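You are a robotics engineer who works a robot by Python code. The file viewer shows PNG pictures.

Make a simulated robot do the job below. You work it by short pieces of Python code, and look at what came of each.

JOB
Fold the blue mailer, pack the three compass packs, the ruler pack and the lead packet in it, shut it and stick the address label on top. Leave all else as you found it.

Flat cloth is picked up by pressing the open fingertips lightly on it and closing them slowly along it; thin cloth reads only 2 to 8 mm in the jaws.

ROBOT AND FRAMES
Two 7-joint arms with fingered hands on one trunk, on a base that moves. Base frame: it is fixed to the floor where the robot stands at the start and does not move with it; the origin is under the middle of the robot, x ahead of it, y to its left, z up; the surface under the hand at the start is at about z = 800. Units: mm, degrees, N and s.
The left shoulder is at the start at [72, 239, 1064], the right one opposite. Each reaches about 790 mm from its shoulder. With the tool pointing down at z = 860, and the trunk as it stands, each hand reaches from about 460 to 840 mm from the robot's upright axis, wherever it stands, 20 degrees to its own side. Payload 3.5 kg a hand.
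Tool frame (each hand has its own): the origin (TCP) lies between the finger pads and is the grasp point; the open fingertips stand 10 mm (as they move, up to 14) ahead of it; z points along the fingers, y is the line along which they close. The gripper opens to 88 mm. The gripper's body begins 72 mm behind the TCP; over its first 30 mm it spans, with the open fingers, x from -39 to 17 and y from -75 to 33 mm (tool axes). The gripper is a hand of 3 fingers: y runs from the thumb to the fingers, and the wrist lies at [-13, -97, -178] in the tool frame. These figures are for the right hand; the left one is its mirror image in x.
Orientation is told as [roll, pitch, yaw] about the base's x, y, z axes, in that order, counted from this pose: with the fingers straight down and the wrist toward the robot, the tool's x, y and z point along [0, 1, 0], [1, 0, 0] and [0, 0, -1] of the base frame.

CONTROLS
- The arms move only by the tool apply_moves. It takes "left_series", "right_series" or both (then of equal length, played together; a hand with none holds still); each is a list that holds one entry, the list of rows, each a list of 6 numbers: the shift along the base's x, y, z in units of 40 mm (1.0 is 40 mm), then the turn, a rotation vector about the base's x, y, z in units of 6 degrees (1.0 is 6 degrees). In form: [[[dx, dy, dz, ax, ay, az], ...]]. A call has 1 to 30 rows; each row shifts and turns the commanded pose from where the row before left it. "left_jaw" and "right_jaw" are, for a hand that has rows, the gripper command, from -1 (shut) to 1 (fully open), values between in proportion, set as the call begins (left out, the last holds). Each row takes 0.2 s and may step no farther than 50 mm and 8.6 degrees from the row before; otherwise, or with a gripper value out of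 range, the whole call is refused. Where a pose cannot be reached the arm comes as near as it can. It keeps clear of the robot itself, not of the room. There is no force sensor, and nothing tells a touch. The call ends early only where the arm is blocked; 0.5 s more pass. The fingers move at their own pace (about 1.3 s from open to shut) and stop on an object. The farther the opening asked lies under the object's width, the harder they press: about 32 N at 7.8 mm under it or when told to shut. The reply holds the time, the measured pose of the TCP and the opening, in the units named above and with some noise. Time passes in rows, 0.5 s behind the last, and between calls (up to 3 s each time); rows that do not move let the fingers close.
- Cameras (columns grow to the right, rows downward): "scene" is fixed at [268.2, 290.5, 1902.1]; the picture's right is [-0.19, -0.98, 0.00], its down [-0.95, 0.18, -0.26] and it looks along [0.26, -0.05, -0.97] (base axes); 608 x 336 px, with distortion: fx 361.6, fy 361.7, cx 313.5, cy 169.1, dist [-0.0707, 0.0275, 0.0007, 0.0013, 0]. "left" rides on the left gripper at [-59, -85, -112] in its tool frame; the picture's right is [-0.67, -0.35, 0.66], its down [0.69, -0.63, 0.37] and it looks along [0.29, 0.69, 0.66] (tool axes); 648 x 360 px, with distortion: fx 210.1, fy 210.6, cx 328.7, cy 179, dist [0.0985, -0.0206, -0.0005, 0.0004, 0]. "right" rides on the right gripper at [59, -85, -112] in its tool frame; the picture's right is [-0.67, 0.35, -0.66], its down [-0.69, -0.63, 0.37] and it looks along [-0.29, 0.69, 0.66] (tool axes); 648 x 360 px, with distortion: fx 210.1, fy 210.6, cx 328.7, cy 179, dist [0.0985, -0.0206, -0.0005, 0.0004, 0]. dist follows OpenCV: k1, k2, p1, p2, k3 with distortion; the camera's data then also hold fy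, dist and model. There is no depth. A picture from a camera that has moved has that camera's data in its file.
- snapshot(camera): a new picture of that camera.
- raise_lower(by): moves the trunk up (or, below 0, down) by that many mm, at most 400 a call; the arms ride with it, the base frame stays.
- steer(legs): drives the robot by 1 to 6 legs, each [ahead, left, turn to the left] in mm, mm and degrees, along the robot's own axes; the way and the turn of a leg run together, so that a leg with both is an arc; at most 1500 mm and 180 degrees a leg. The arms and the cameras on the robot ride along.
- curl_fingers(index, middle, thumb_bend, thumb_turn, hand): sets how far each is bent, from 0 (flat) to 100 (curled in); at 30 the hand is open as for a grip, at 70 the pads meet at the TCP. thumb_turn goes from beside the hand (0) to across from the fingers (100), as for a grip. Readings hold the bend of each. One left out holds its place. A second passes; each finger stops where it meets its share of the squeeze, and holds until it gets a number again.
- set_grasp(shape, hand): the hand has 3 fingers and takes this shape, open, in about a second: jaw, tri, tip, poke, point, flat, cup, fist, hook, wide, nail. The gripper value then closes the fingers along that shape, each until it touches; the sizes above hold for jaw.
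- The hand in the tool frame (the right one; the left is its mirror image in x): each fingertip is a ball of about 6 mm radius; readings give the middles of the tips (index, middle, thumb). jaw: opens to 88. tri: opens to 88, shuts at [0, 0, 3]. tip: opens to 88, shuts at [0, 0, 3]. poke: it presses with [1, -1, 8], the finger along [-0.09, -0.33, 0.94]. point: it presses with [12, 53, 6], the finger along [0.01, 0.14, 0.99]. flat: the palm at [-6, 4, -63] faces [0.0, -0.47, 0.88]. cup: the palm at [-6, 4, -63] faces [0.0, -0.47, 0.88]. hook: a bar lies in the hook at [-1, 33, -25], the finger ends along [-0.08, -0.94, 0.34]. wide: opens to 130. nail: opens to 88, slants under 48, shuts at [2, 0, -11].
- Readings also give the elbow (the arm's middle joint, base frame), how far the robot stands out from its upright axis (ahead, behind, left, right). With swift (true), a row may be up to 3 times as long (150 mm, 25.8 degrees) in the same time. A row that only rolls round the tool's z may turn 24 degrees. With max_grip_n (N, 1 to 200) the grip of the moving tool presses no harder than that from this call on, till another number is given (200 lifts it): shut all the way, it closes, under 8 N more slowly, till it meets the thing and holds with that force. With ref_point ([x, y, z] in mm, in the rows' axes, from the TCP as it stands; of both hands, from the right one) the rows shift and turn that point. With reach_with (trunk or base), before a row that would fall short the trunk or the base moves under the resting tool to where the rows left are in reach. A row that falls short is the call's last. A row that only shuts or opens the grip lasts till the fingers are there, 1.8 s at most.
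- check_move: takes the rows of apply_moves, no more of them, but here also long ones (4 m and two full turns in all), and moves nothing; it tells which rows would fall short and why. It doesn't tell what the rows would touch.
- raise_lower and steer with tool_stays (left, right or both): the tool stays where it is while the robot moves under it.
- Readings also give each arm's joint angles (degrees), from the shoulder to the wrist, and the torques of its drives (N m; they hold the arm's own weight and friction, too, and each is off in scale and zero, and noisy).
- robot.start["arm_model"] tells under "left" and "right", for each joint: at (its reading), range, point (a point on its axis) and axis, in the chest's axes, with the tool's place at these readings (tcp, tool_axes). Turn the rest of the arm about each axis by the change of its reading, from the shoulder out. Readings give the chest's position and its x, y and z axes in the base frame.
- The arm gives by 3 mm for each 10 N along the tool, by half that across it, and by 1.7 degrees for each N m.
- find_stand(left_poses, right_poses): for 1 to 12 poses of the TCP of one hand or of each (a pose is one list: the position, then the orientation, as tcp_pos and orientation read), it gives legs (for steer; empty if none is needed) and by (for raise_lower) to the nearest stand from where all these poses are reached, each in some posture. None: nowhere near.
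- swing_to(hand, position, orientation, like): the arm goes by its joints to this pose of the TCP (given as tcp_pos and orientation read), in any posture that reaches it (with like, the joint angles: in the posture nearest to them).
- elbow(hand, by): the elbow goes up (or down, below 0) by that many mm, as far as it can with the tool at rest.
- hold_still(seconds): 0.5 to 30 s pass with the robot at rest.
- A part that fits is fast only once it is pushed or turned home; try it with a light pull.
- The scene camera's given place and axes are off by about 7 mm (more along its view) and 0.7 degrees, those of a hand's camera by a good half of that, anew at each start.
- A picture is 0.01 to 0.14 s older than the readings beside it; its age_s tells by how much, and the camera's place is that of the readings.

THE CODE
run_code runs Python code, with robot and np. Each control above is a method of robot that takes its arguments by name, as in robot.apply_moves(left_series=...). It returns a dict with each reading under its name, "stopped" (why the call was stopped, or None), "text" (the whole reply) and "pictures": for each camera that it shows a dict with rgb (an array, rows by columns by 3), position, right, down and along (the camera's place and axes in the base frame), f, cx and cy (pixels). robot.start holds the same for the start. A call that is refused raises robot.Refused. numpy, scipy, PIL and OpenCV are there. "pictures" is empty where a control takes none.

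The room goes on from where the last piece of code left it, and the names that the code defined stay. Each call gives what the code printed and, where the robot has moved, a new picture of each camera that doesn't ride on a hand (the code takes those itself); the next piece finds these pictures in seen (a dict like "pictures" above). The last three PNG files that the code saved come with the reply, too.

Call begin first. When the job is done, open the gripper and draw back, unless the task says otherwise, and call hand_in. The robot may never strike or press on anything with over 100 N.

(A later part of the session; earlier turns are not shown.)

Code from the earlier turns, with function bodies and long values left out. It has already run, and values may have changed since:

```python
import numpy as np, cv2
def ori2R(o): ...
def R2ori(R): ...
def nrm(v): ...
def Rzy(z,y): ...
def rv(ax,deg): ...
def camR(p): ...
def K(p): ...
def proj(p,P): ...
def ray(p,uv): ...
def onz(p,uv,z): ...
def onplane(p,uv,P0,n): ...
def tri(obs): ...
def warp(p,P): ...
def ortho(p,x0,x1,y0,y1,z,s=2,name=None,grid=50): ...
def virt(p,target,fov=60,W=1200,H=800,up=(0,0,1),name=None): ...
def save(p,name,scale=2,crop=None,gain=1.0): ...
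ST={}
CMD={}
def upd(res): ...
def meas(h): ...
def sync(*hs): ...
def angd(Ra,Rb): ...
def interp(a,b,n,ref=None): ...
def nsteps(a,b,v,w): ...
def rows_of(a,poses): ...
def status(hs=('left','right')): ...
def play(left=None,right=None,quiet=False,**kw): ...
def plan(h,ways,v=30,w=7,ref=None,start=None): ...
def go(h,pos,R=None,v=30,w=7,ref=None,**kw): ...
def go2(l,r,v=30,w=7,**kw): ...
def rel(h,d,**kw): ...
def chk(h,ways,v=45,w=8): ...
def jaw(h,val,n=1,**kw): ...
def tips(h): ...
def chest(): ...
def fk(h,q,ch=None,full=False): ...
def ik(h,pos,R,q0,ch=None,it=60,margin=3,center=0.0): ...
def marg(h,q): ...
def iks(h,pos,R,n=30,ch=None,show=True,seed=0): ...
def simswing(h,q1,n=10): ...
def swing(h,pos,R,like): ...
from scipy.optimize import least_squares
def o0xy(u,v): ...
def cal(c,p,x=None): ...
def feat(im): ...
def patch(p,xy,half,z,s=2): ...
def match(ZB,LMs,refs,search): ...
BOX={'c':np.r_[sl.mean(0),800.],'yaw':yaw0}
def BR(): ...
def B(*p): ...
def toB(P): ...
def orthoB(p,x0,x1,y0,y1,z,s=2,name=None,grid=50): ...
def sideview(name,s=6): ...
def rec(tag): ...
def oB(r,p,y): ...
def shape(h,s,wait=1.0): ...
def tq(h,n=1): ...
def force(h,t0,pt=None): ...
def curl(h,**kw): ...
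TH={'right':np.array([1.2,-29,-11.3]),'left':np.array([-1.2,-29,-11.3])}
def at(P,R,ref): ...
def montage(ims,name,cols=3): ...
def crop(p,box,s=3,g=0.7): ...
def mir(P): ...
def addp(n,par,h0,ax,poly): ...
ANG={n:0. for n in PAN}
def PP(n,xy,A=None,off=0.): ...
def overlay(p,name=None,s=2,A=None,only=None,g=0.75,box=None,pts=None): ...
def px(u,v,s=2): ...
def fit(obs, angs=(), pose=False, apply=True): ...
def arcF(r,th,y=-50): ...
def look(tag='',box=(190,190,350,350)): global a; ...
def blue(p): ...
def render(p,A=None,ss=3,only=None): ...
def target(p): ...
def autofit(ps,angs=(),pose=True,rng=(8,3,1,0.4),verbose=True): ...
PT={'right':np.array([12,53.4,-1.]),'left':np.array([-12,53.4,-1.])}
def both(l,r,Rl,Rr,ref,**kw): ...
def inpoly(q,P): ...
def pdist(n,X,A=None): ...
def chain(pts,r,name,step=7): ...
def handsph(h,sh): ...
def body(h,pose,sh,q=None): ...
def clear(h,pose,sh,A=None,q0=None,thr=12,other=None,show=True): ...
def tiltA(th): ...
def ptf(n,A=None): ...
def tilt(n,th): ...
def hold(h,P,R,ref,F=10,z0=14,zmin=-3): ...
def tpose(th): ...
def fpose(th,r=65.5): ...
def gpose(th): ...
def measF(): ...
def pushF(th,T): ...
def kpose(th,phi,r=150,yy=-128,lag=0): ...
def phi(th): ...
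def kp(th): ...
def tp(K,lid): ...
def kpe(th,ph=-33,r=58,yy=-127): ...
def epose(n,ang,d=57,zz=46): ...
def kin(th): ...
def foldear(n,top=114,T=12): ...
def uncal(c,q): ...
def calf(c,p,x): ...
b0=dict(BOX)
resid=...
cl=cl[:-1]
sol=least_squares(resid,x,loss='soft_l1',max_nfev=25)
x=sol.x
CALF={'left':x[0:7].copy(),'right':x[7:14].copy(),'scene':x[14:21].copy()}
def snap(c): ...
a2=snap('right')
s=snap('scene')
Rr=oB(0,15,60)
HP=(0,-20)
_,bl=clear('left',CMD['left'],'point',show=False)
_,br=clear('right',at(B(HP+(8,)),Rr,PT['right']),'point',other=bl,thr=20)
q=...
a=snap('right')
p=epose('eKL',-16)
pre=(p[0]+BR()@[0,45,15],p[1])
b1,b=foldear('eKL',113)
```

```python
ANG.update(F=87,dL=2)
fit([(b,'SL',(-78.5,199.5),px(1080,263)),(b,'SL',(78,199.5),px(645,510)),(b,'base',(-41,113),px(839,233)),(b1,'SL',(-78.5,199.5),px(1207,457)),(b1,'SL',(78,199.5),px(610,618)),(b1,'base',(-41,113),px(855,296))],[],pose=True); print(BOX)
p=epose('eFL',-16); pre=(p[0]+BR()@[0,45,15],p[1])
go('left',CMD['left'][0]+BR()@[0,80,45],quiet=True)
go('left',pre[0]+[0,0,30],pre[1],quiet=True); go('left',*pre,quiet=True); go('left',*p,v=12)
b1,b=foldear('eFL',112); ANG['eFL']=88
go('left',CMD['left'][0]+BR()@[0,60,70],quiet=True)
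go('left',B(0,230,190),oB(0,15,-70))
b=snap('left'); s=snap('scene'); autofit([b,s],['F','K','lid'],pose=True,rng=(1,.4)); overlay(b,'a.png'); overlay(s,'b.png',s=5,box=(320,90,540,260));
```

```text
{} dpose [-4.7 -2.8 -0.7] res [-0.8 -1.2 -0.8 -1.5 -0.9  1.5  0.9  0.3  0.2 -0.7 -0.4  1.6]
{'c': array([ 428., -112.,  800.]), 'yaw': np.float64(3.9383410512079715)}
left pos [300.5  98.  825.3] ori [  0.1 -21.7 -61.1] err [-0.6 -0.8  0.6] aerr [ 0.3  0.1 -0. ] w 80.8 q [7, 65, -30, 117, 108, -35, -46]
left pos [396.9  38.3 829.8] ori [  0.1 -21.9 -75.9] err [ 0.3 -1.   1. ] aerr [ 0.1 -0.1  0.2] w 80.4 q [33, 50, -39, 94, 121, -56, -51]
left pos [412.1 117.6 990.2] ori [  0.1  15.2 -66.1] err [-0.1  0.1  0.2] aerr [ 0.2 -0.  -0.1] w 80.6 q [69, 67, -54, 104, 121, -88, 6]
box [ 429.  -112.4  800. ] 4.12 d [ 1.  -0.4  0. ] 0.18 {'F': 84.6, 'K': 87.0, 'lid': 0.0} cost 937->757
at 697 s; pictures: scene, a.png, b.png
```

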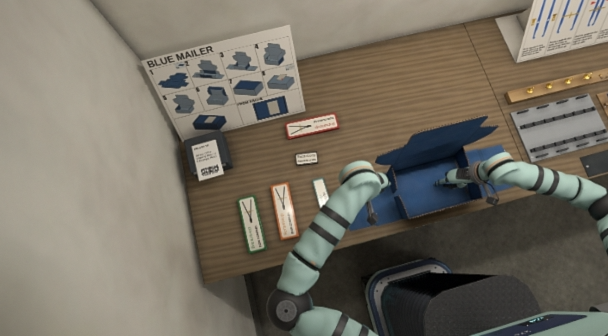

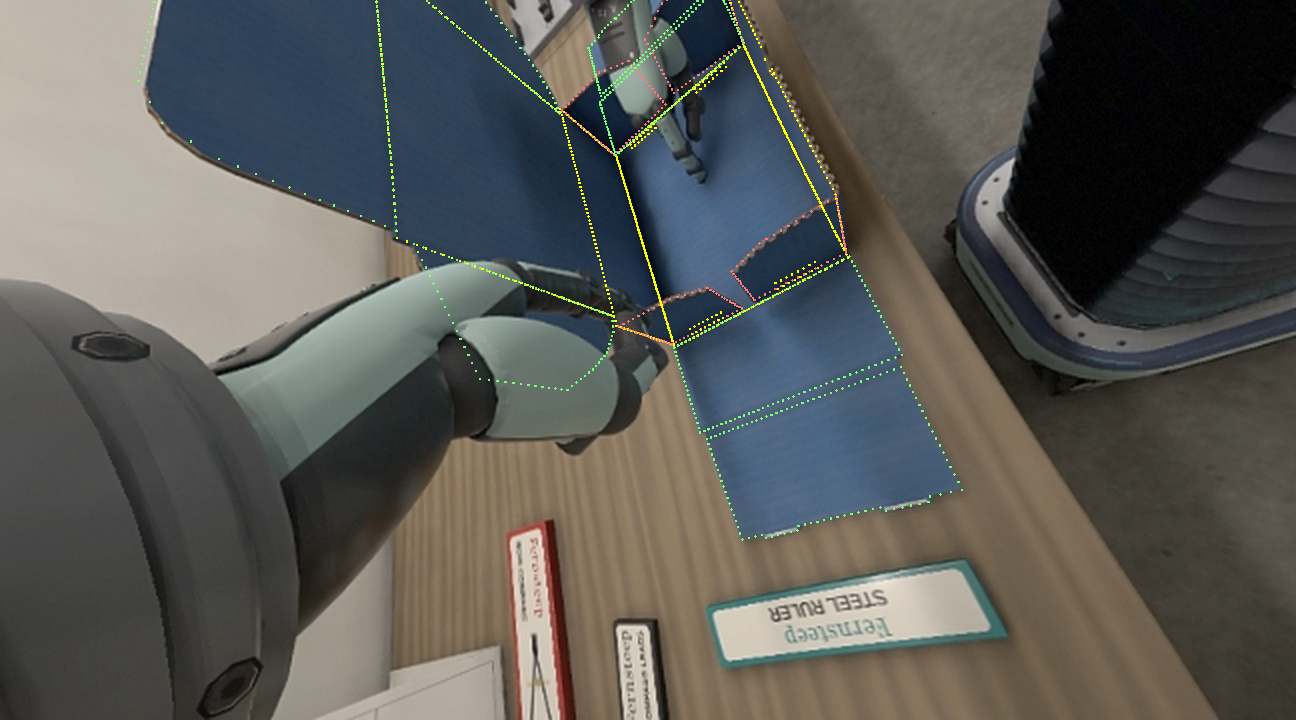

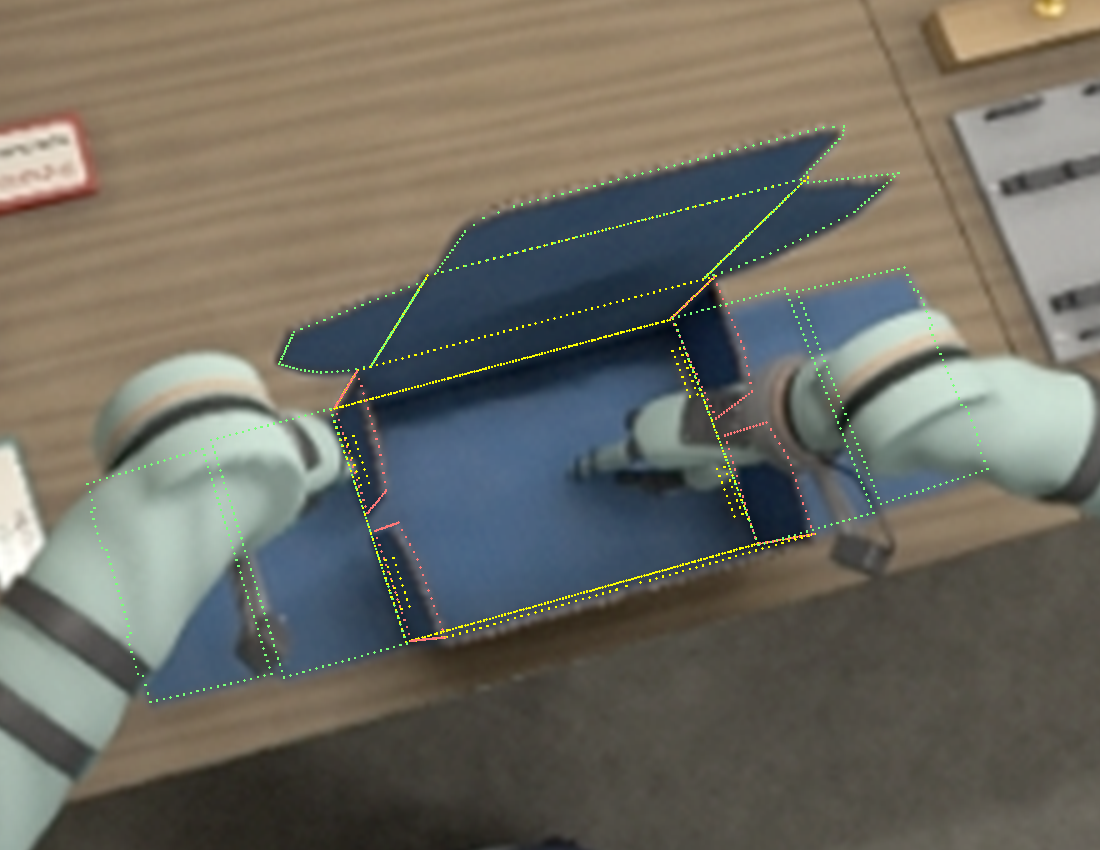

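```python
rel('right',[0,0,30],v=10,quiet=True); go('right',CMD['right'][0]+BR()@[0,-30,110],quiet=True)
Rl,Rr=oB(0,15,-15),oB(0,15,15)
for h,y,R in(('left',240,Rl),('right',-240,Rr)): clear(h,at(B(88,y,7),R,PT[h]),'point',thr=20)
both(B(40,250,150),B(40,-250,150),Rl,Rr,PT,quiet=True)
upd(robot.steer(legs=[[-60,0,0]],tool_stays='both')); sync(); print(ST['robot x, y, heading'])
a=snap('right'); b=snap('left'); s=snap('scene'); autofit([a,b,s],['F','K'],pose=True,rng=(2,1,.4)); overlay(a,'a.png'); overlay(b,'b.png');
```

```text
l ik 0 marg 51 [55, 59, -62, 93, 79, -69, 54] {'index-IL': 8, 'index-table': -1}
r ik 0 marg 52 [45, 58, -47, 92, 80, -75, 45] {'index-IR': 8, 'index-table': -1}
[-105.6, -133.9, 4.2]
box [ 427.4 -111.   800. ] 3.94 d [-1.6  1.4  0. ] -0.18 {'F': 84.8, 'K': 87.0} cost 3286->2410
at 705 s; pictures: scene, a.png, b.png
```

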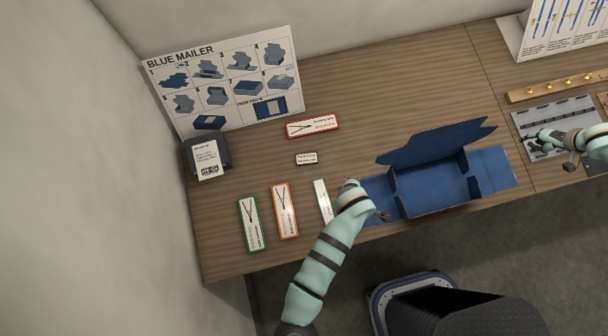

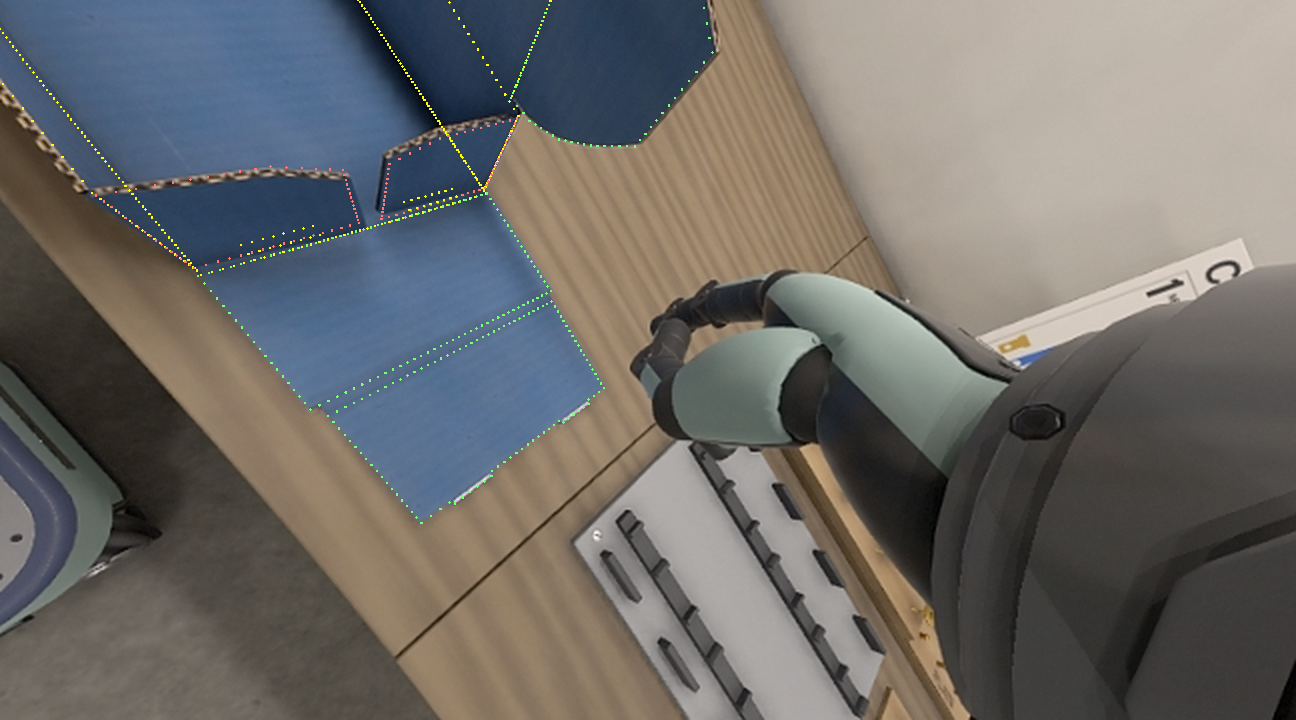

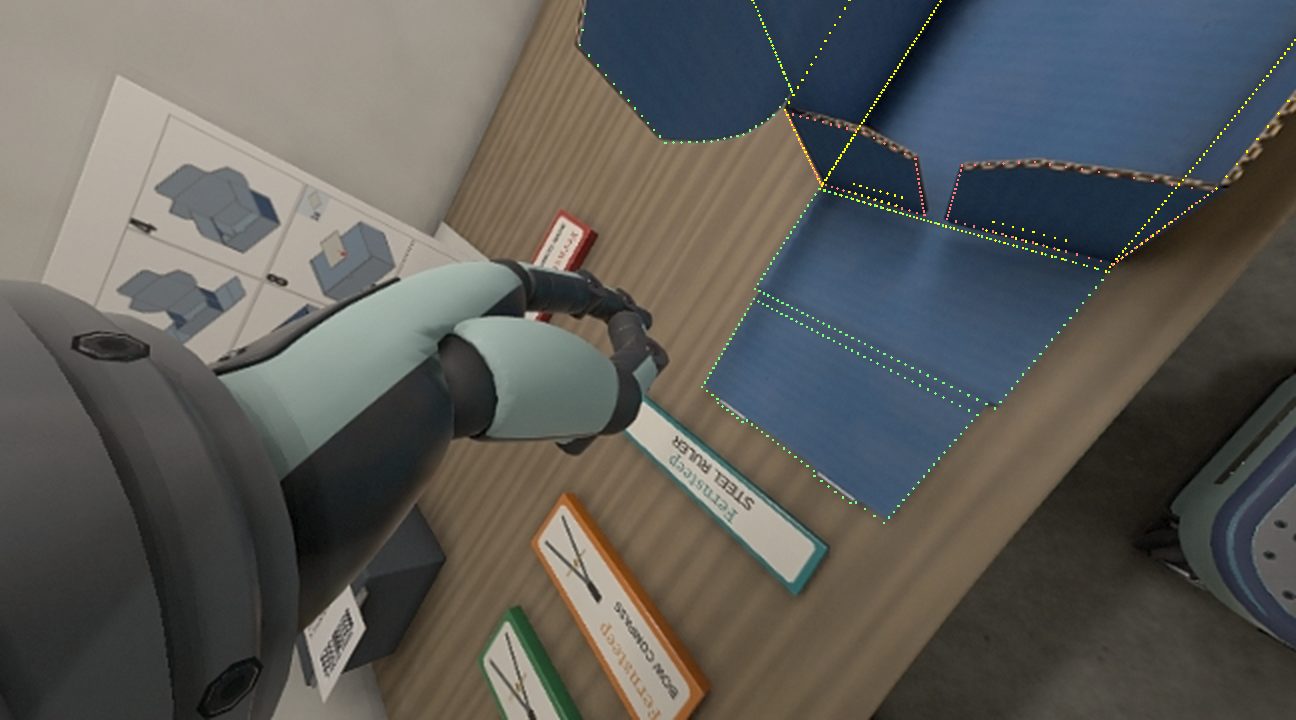

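```python
both(B(90,240,40),B(90,-240,40),Rl,Rr,PT,quiet=True)
both(B(90,240,4.5),B(90,-240,6),Rl,Rr,PT,v=8)
both(B(12,240,4.5),B(12,-240,6),Rl,Rr,PT,v=5)
BOX['c']=B(-66,0,0)
both(B(86,240,20),B(86,-240,20),Rl,Rr,PT,v=10,quiet=True)
both(B(40,250,150),B(40,-250,150),Rl,Rr,PT,quiet=True)
a=snap('right'); b=snap('left'); s=snap('scene'); autofit([a,b,s],['F','K'],pose=True,rng=(3,1,.4)); overlay(a,'a.png'); overlay(b,'b.png');
```

```text
left pos [453.7 155.7 819.5] ori [ -0.2  14.9 -10.8] err [ 1.6 -0.5  2.1] aerr [-0.2 -0.1  0.1] w 80.6 q [61, 51, -63, 75, 84, -67, 42]
right pos [ 488.3 -372.5  820.4] ori [ 0.1 15.  19.4] err [-0.4  0.   1.5] aerr [0.1 0.  0.3] w 0.0 q [53, 50, -50, 74, 83, -73, 36]
left pos [375.6 151.4 819.9] ori [ -0.1  14.8 -10.8] err [1.3 0.5 2.5] aerr [-0.1 -0.2  0.1] w 80.6 q [54, 62, -64, 98, 77, -68, 57]
right pos [ 410.  -377.   818.8] ori [ 0.2 14.9 19.4] err [-0.8  0.9 -0.1] aerr [ 0.2 -0.   0.2] w 80.5 q [44, 61, -49, 97, 78, -73, 49]
box [ 361.2 -115.1  800. ] 3.82 d [-0.4  0.4  0. ] -0.12 {'F': 84.8, 'K': 87.6} cost 3461->3279
at 714 s; pictures: scene, a.png, b.png
```

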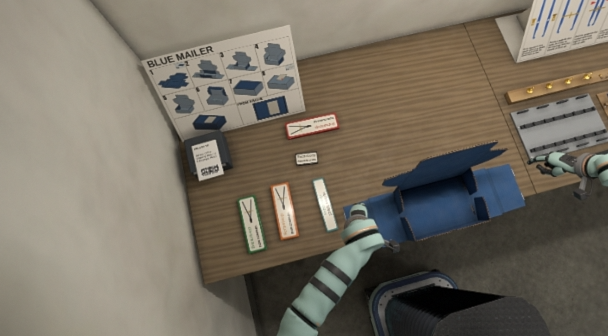

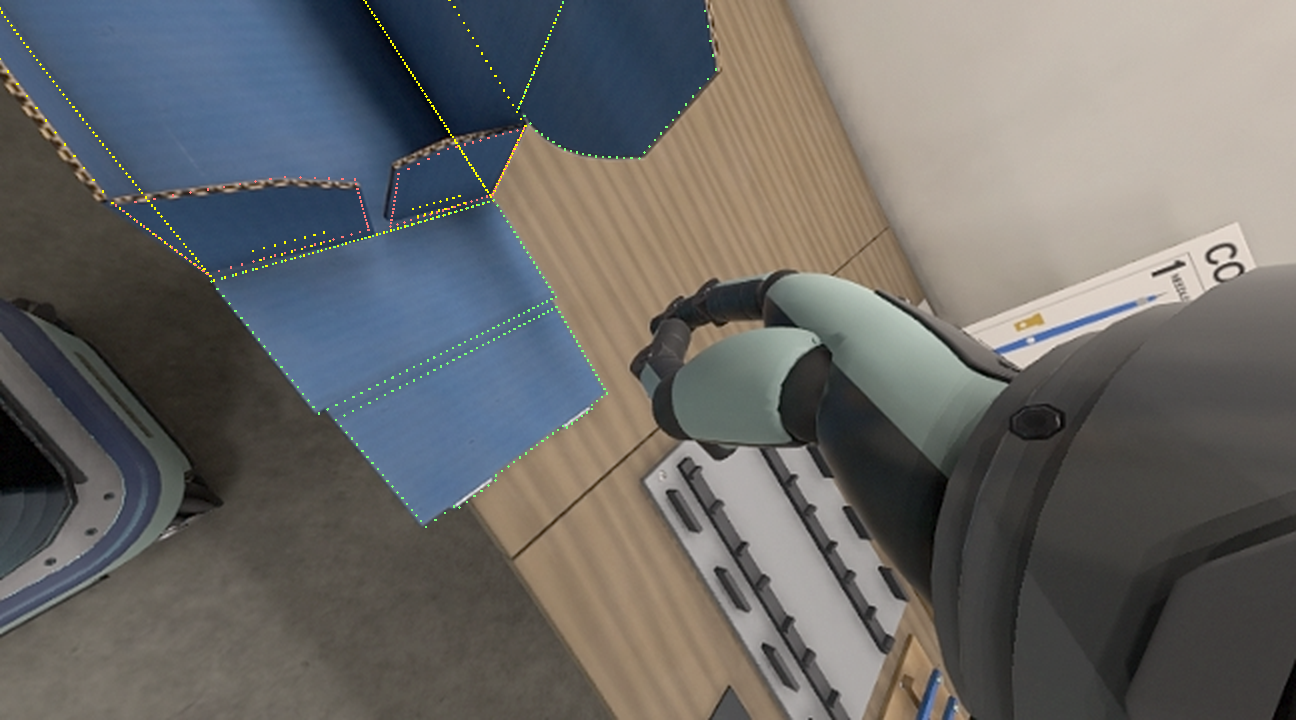

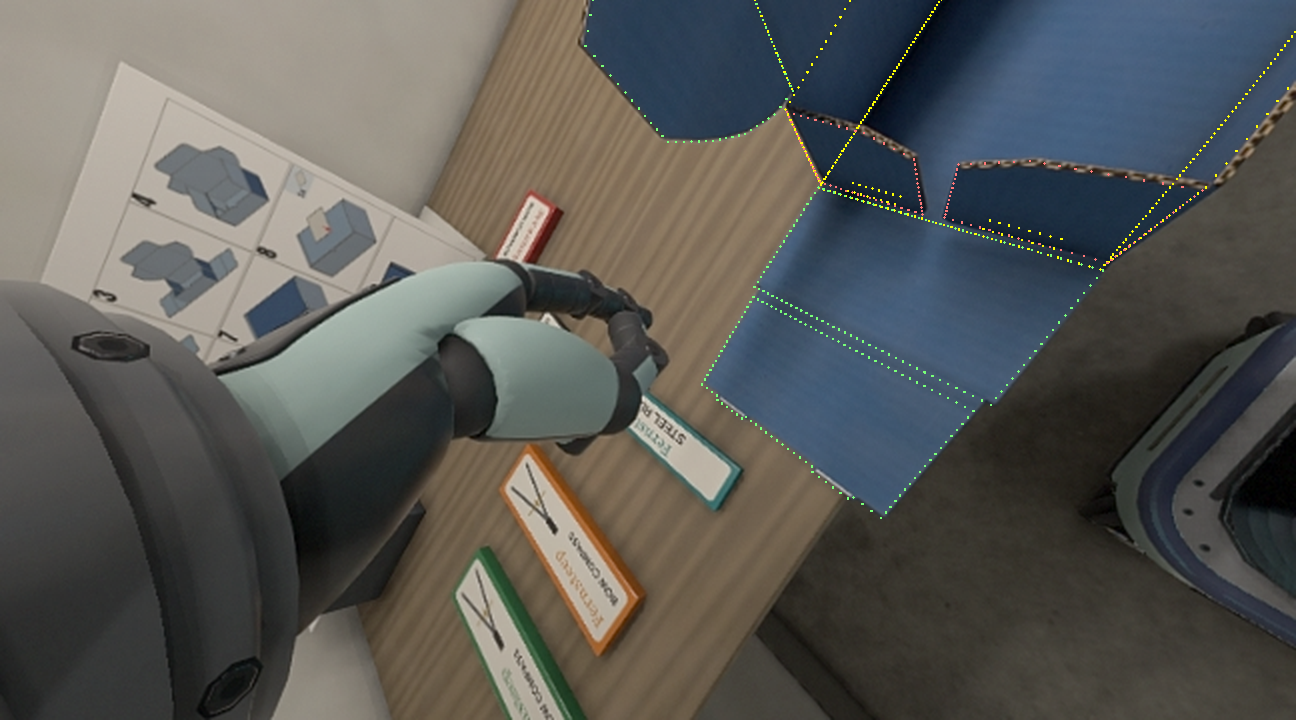

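```python
def thumbshape(h):
    shape(h,'nail',2.5); jaw(h,0.05,n=5,quiet=True); curl(h,index=0,middle=0); upd(robot.hold_still(seconds=2)); print(ST[h+'_bend'],ST[h+'_fingertips'])
thumbshape('left')
Rr=oB(0,15,60); HP=(5,-22)
_,br=clear('right',at(B(HP+(8,)),Rr,PT['right']),'point',thr=20)
def spose0(h,s_,r=144):
    t=h[0].upper(); sg=1 if t=='L' else -1; rho=min(max(s_,0),20)*0.25
    return at(B(PP('I'+t,(-61,sg*(119+r)),{'S'+t:s_,'P'+t:rho,'I'+t:rho},-7)),oB(0,-20,-10*sg),TH[h])
for s_ in(-2,20,42): clear('left',spose0('left',s_),'thumb',{'SL':max(s_,0),'PL':5*(s_>0),'IL':5*(s_>0)},other=br)
```

```text
left nail [31.0, 93.0, 34.0, 97.0] [[0.4, 47.6, 2.1], [8.6, -3.3, -40.8], [-0.2, -50.7, 0.8]] 80.5
left [19.0, 58.0, 38.0, 100.0] [[-9.1, 65.0, -11.0], [8.7, 24.5, -7.1], [0.1, -30.4, -10.6]]
[0.0, 1.0, 38.0, 100.0] [[-10.1, 81.1, -21.0], [9.4, 89.2, -16.3], [0.1, -30.4, -10.6]]
r ik 0 marg 46 [54, 40, -58, 98, 83, -81, 25] {'index-base': -2, 'index-table': 0}
l ik 0 marg 26 [18, 63, -51, 118, 1, -51, 92] {'thumb-IL': 3, 'thenar-IL': 7}
l ik 0 marg 15 [24, 70, -51, 129, 13, -60, 94] {'thumb-IL': -1, 'thenar-IL': 8}
l ik 0 marg 8 [33, 70, -53, 136, 24, -72, 98] {'thumb-IL': -1, 'thenar-IL': 3}
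at 724 s; pictures: scene
```

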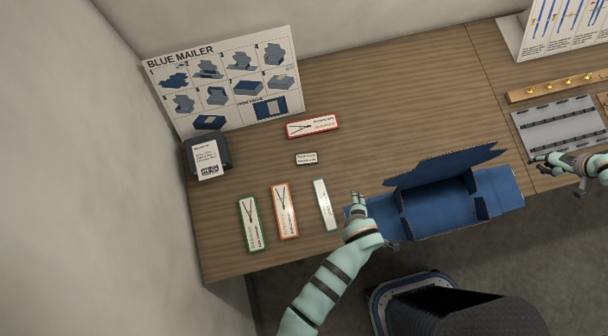

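```python
def spose0(h,s_,r=144):
    t=h[0].upper(); sg=1 if t=='L' else -1; rho=min(max(s_,0),20)*0.25
    return at(B(PP('I'+t,(-61,sg*(119+r)),{'S'+t:s_,'P'+t:rho,'I'+t:rho},-7)),oB(0,-10,-22*sg),TH[h])
for s_ in(-2,42): clear('left',spose0('left',s_),'thumb',{'SL':max(s_,0),'PL':5*(s_>0),'IL':5*(s_>0)},other=br)
go('right',*at(B(HP+(135,)),Rr,PT['right']),quiet=True); go('right',*at(B(HP+(30,)),Rr,PT['right']),v=20,quiet=True)
hold('right',HP+(0,),Rr,PT['right'],F=13)
def preside(h):
    p=spose0(h,-2); back=BR()@[-28,0,0]
    go(h,p[0]+back+[0,0,70],p[1],quiet=True); go(h,p[0]+back,p[1],v=15,quiet=True); go(h,*p,v=8)
    a0=snap(h)
    play(**{h:[spose0(h,t) for t in np.arange(0,43,1.5)]}); upd(robot.hold_still(seconds=4))
    return a0,snap(h)
b0_,b=preside('left'); a=snap('right')
A={'SL':42,'PL':5,'IL':5}; overlay(b,'a.png',A=A); overlay(a,'b.png',A=A);
```

```text
l ik 0 marg 28 [26, 66, -54, 116, 25, -42, 68] {'index-PL': 10, 'thumb-IL': 1, 'index-IL': 8, 'thenar-IL': 7, 'middle-IL': 5, 'index-table': 9, 'middle-table': 7}
l ik 0 marg 13 [40, 73, -54, 131, 43, -60, 76] {'thumb-IL': -1, 'thenar-IL': 0}
hold right 2.0 [-2.4 -3.6 16.7] [  4.8 -22.2   9.8] [30.0, 100.0, 98.0, 87.0]
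left pos [312.3 137.2 782.9] ori [  0.1 -10.  -18.2] err [0.1 2.7 0.2] aerr [ 0.1 -0.  -0. ] w 96.5 q [28, 68, -57, 116, 23, -42, 72]
left pos [316.   96.9 895.4] ori [  0.1 -10.  -18.2] err [1.2 1.1 1.4] aerr [ 0.1 -0.  -0. ] w 96.9 q [42, 74, -56, 132, 43, -61, 78]
at 745 s; pictures: scene, a.png, b.png
```

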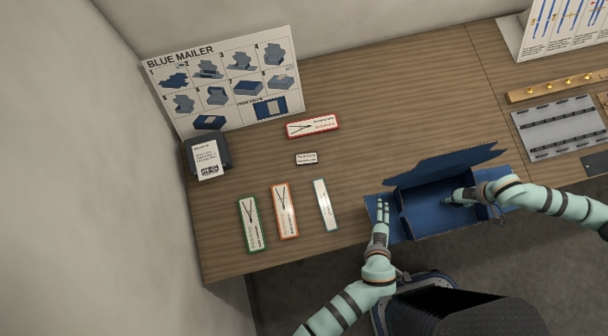

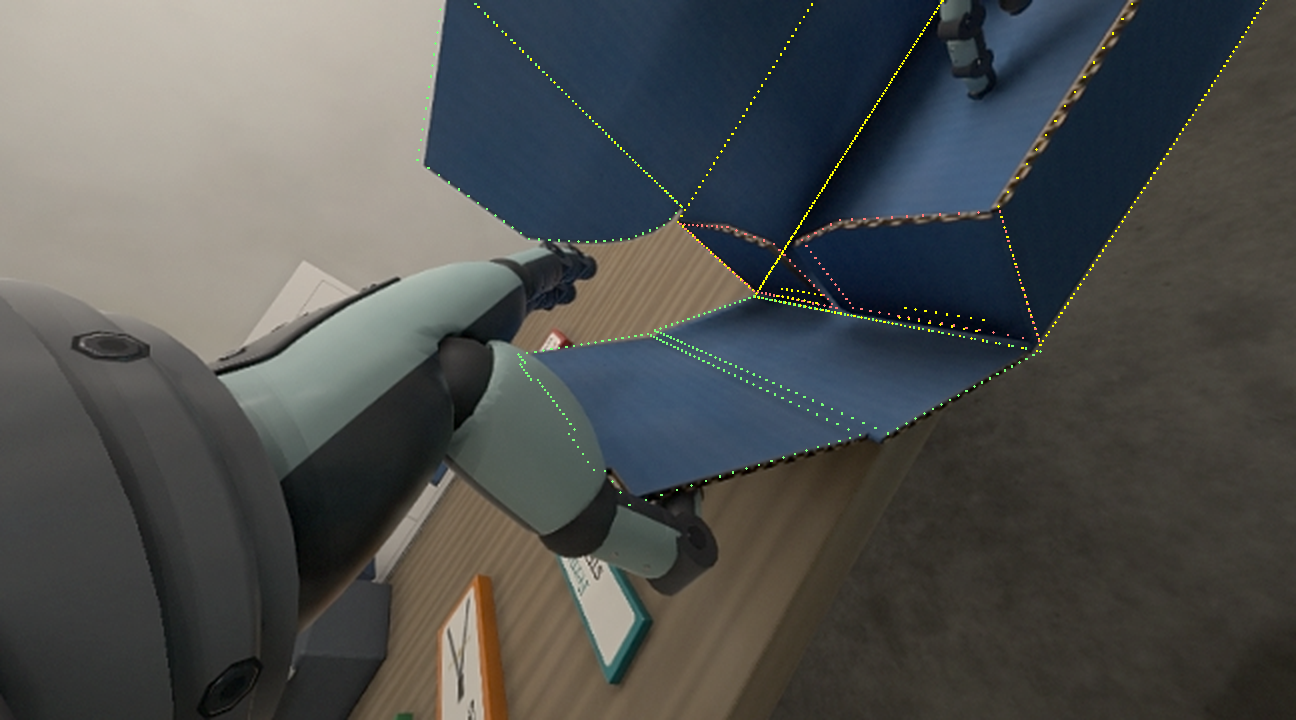

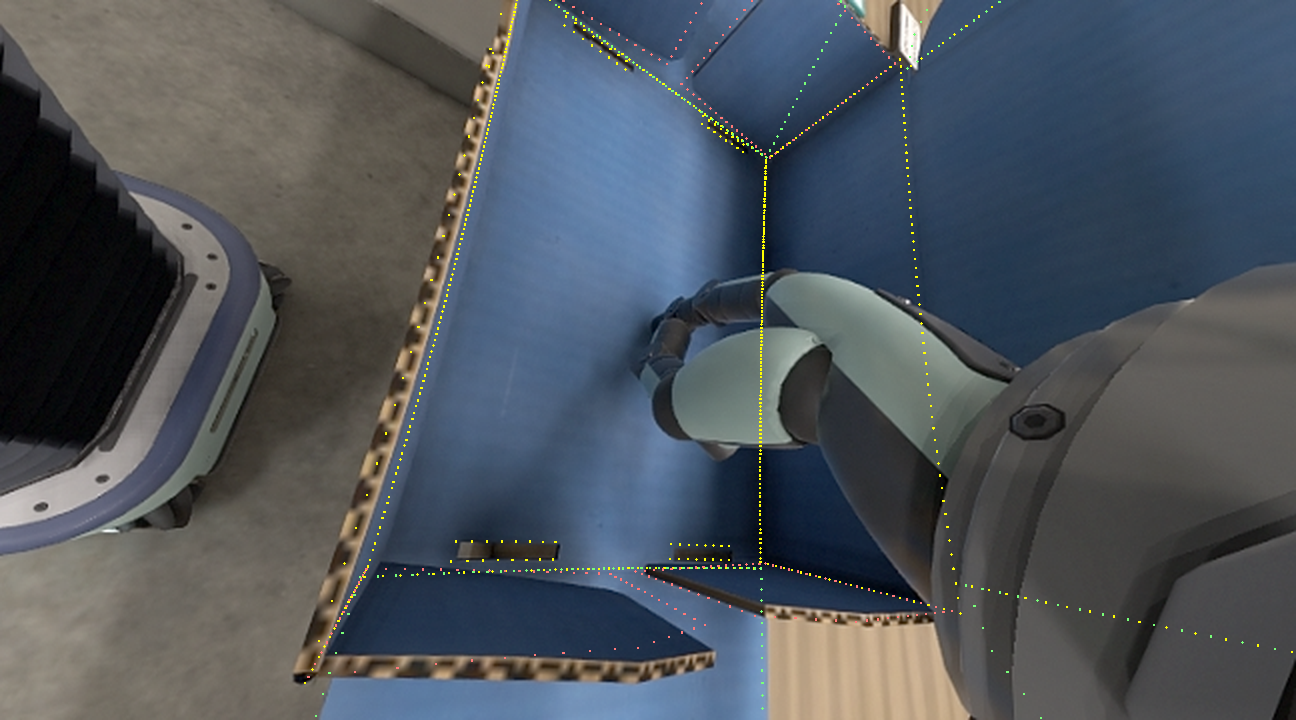

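```python
play(left=[spose0('left',t) for t in np.arange(39,12,-3)],quiet=True)
go('left',CMD['left'][0]+BR()@[-30,25,0],v=15,quiet=True)
b=snap('left'); ANG.update(SL=26,PL=3,IL=3); autofit([b,snap('scene')],['SL','IL'],pose=False,rng=(3,1))
def sang(t,u):
    rho=10+max(u-90,0); return {'S'+t:min(u,90),'P'+t:rho/2,'I'+t:rho/2}
def spose1(h,u,d=64):
    t=h[0].upper(); sg=1 if t=='L' else -1
    return at(B(PP('I'+t,(0,sg*(206.5+d)),sang(t,u),-7)),oB(0,np.interp(u,[20,90,130],[-12,-5,0]),-80*sg),TH[h])
q=None
for u in(15,30,60,90,125): print(u,end=' '); q,_=clear('left',spose1('left',u),'thumb',sang('L',max(u,22)),other=br,q0=q,thr=15)
overlay(b,'a.png');
```

```text
box [ 361.2 -115.1  800. ] 3.82 d [0. 0. 0.] 0.00 {'SL': 21, 'IL': 0} cost 3688->1273
15 l ik 0 marg 17 [93, 62, -130, 88, 9, 40, 43] {'thumb-IL': 10, 'thenar-IL': 5}
30 l ik 0 marg 25 [94, 66, -122, 94, -6, 35, 61] {'thumb-IL': -1, 'thenar-IL': 8}
60 l ik 0 marg 25 [104, 64, -122, 101, -17, 28, 84] {'thumb-IL': -1, 'thenar-IL': 13}
90 l ik 0 marg 25 [111, 52, -122, 101, -20, 21, 102] {'thumb-IL': -1}
125 l ik 0 marg 22 [114, 42, -125, 98, -22, 19, 111] {'thumb-IL': -1}
at 748 s; pictures: scene, a.png
```

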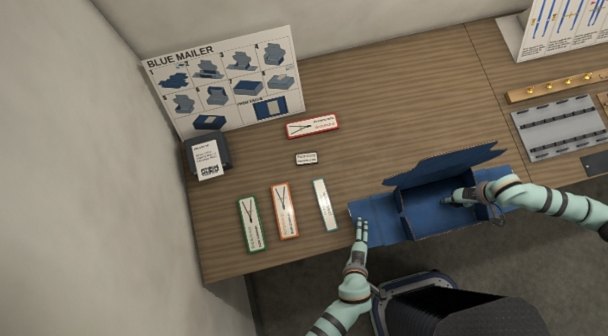

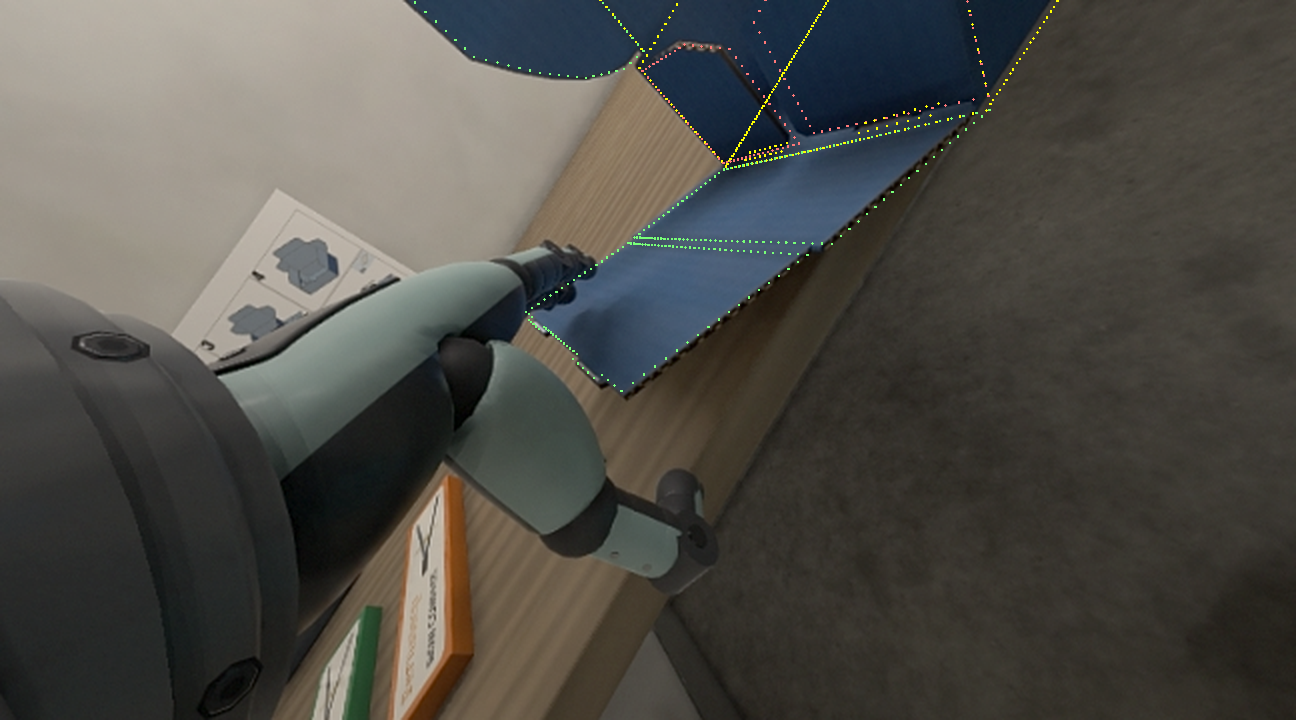

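```python
def toside(h):
    sg=1 if h=='left' else -1
    go(h,*at(B(-100,300*sg,120),oB(0,0,-25*sg),TH[h]),quiet=True)
    p=spose1(h,14); out=BR()@[0,30*sg,0]
    go(h,*at(B(-20,305*sg,130),oB(0,10,-75*sg),TH[h]))
    go(h,p[0]+out+[0,0,40],p[1],v=20,quiet=True); go(h,p[0]+out,p[1],v=15,quiet=True); go(h,*p,v=8)
toside('left')
b1=snap('left')
play(left=[spose1('left',t) for t in np.arange(16,62,1.5)])
b=snap('left'); a=snap('right'); ANG.update(sang('L',60)); overlay(b,'a.png'); overlay(a,'b.png');
```

```text
left pos [331.4 164.9 914.4] ori [ -0.4  10.1 -71.4] err [0.8 1.8 0.6] aerr [-0.   0.4 -0.1] w 96.5 q [62, 76, -64, 104, 122, -67, -22]
left pos [352.3 119.5 837.5] ori [ -0.1 -11.9 -75.9] err [ 0.2 -0.3  0.3] aerr [0.1 0.1 0.3] w 96.5 q [46, 64, -55, 89, 135, -56, -57]
left pos [358.2  46.  929.3] ori [ -0.1  -7.9 -76.4] err [1.1 2.3 0.6] aerr [-0.   0.1 -0.2] w 96.6 q [62, 65, -62, 102, 124, -54, -30]
at 762 s; pictures: scene, a.png, b.png
```

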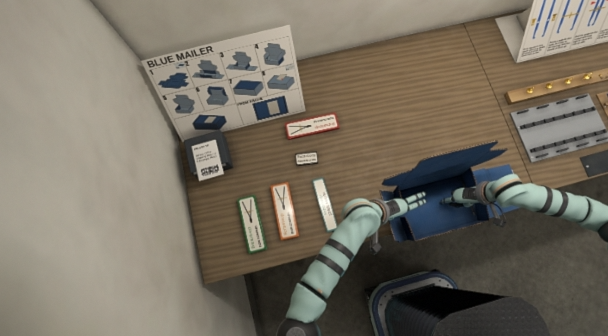

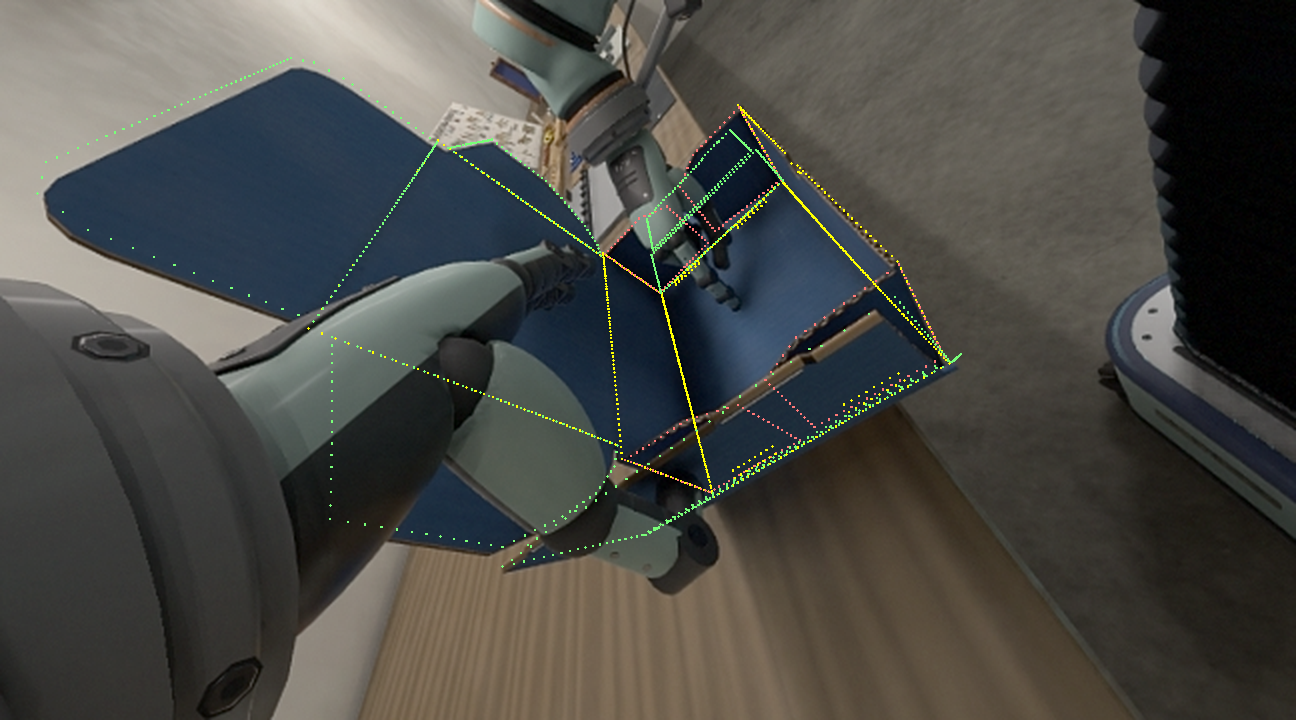

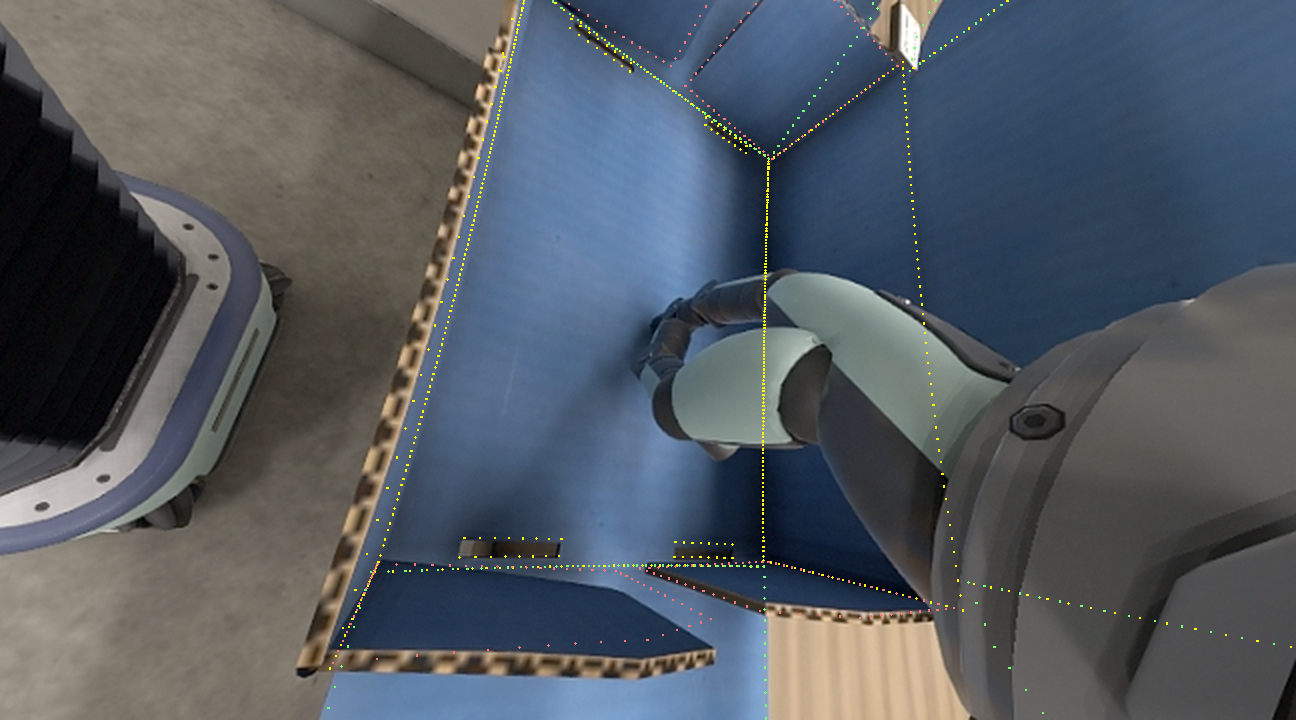

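```python
play(left=[spose1('left',t) for t in np.arange(63,93,1.5)])
b1=snap('left'); overlay(b1,'c.png',A=sang('L',92))
play(left=[spose1('left',t) for t in np.arange(94,127,2)]); upd(robot.hold_still(seconds=6))
b=snap('left'); a=snap('right'); ANG.update(sang('L',126)); overlay(b,'a.png'); overlay(a,'b.png');
```

```text
left pos [361.7 -31.4 945.7] ori [ -0.2  -4.8 -76.3] err [-0.3  0.3  2.1] aerr [-0.   0.2 -0.1] w 96.6 q [73, 56, -69, 102, 114, -54, -13]
left pos [364.1 -66.8 928.2] ori [ -0.1  -0.4 -75.9] err [-0.2  1.4  2. ] aerr [0.1 0.1 0.3] w 96.8 q [77, 48, -74, 99, 108, -55, -4]
at 776 s; pictures: scene, c.png, a.png, b.png
```

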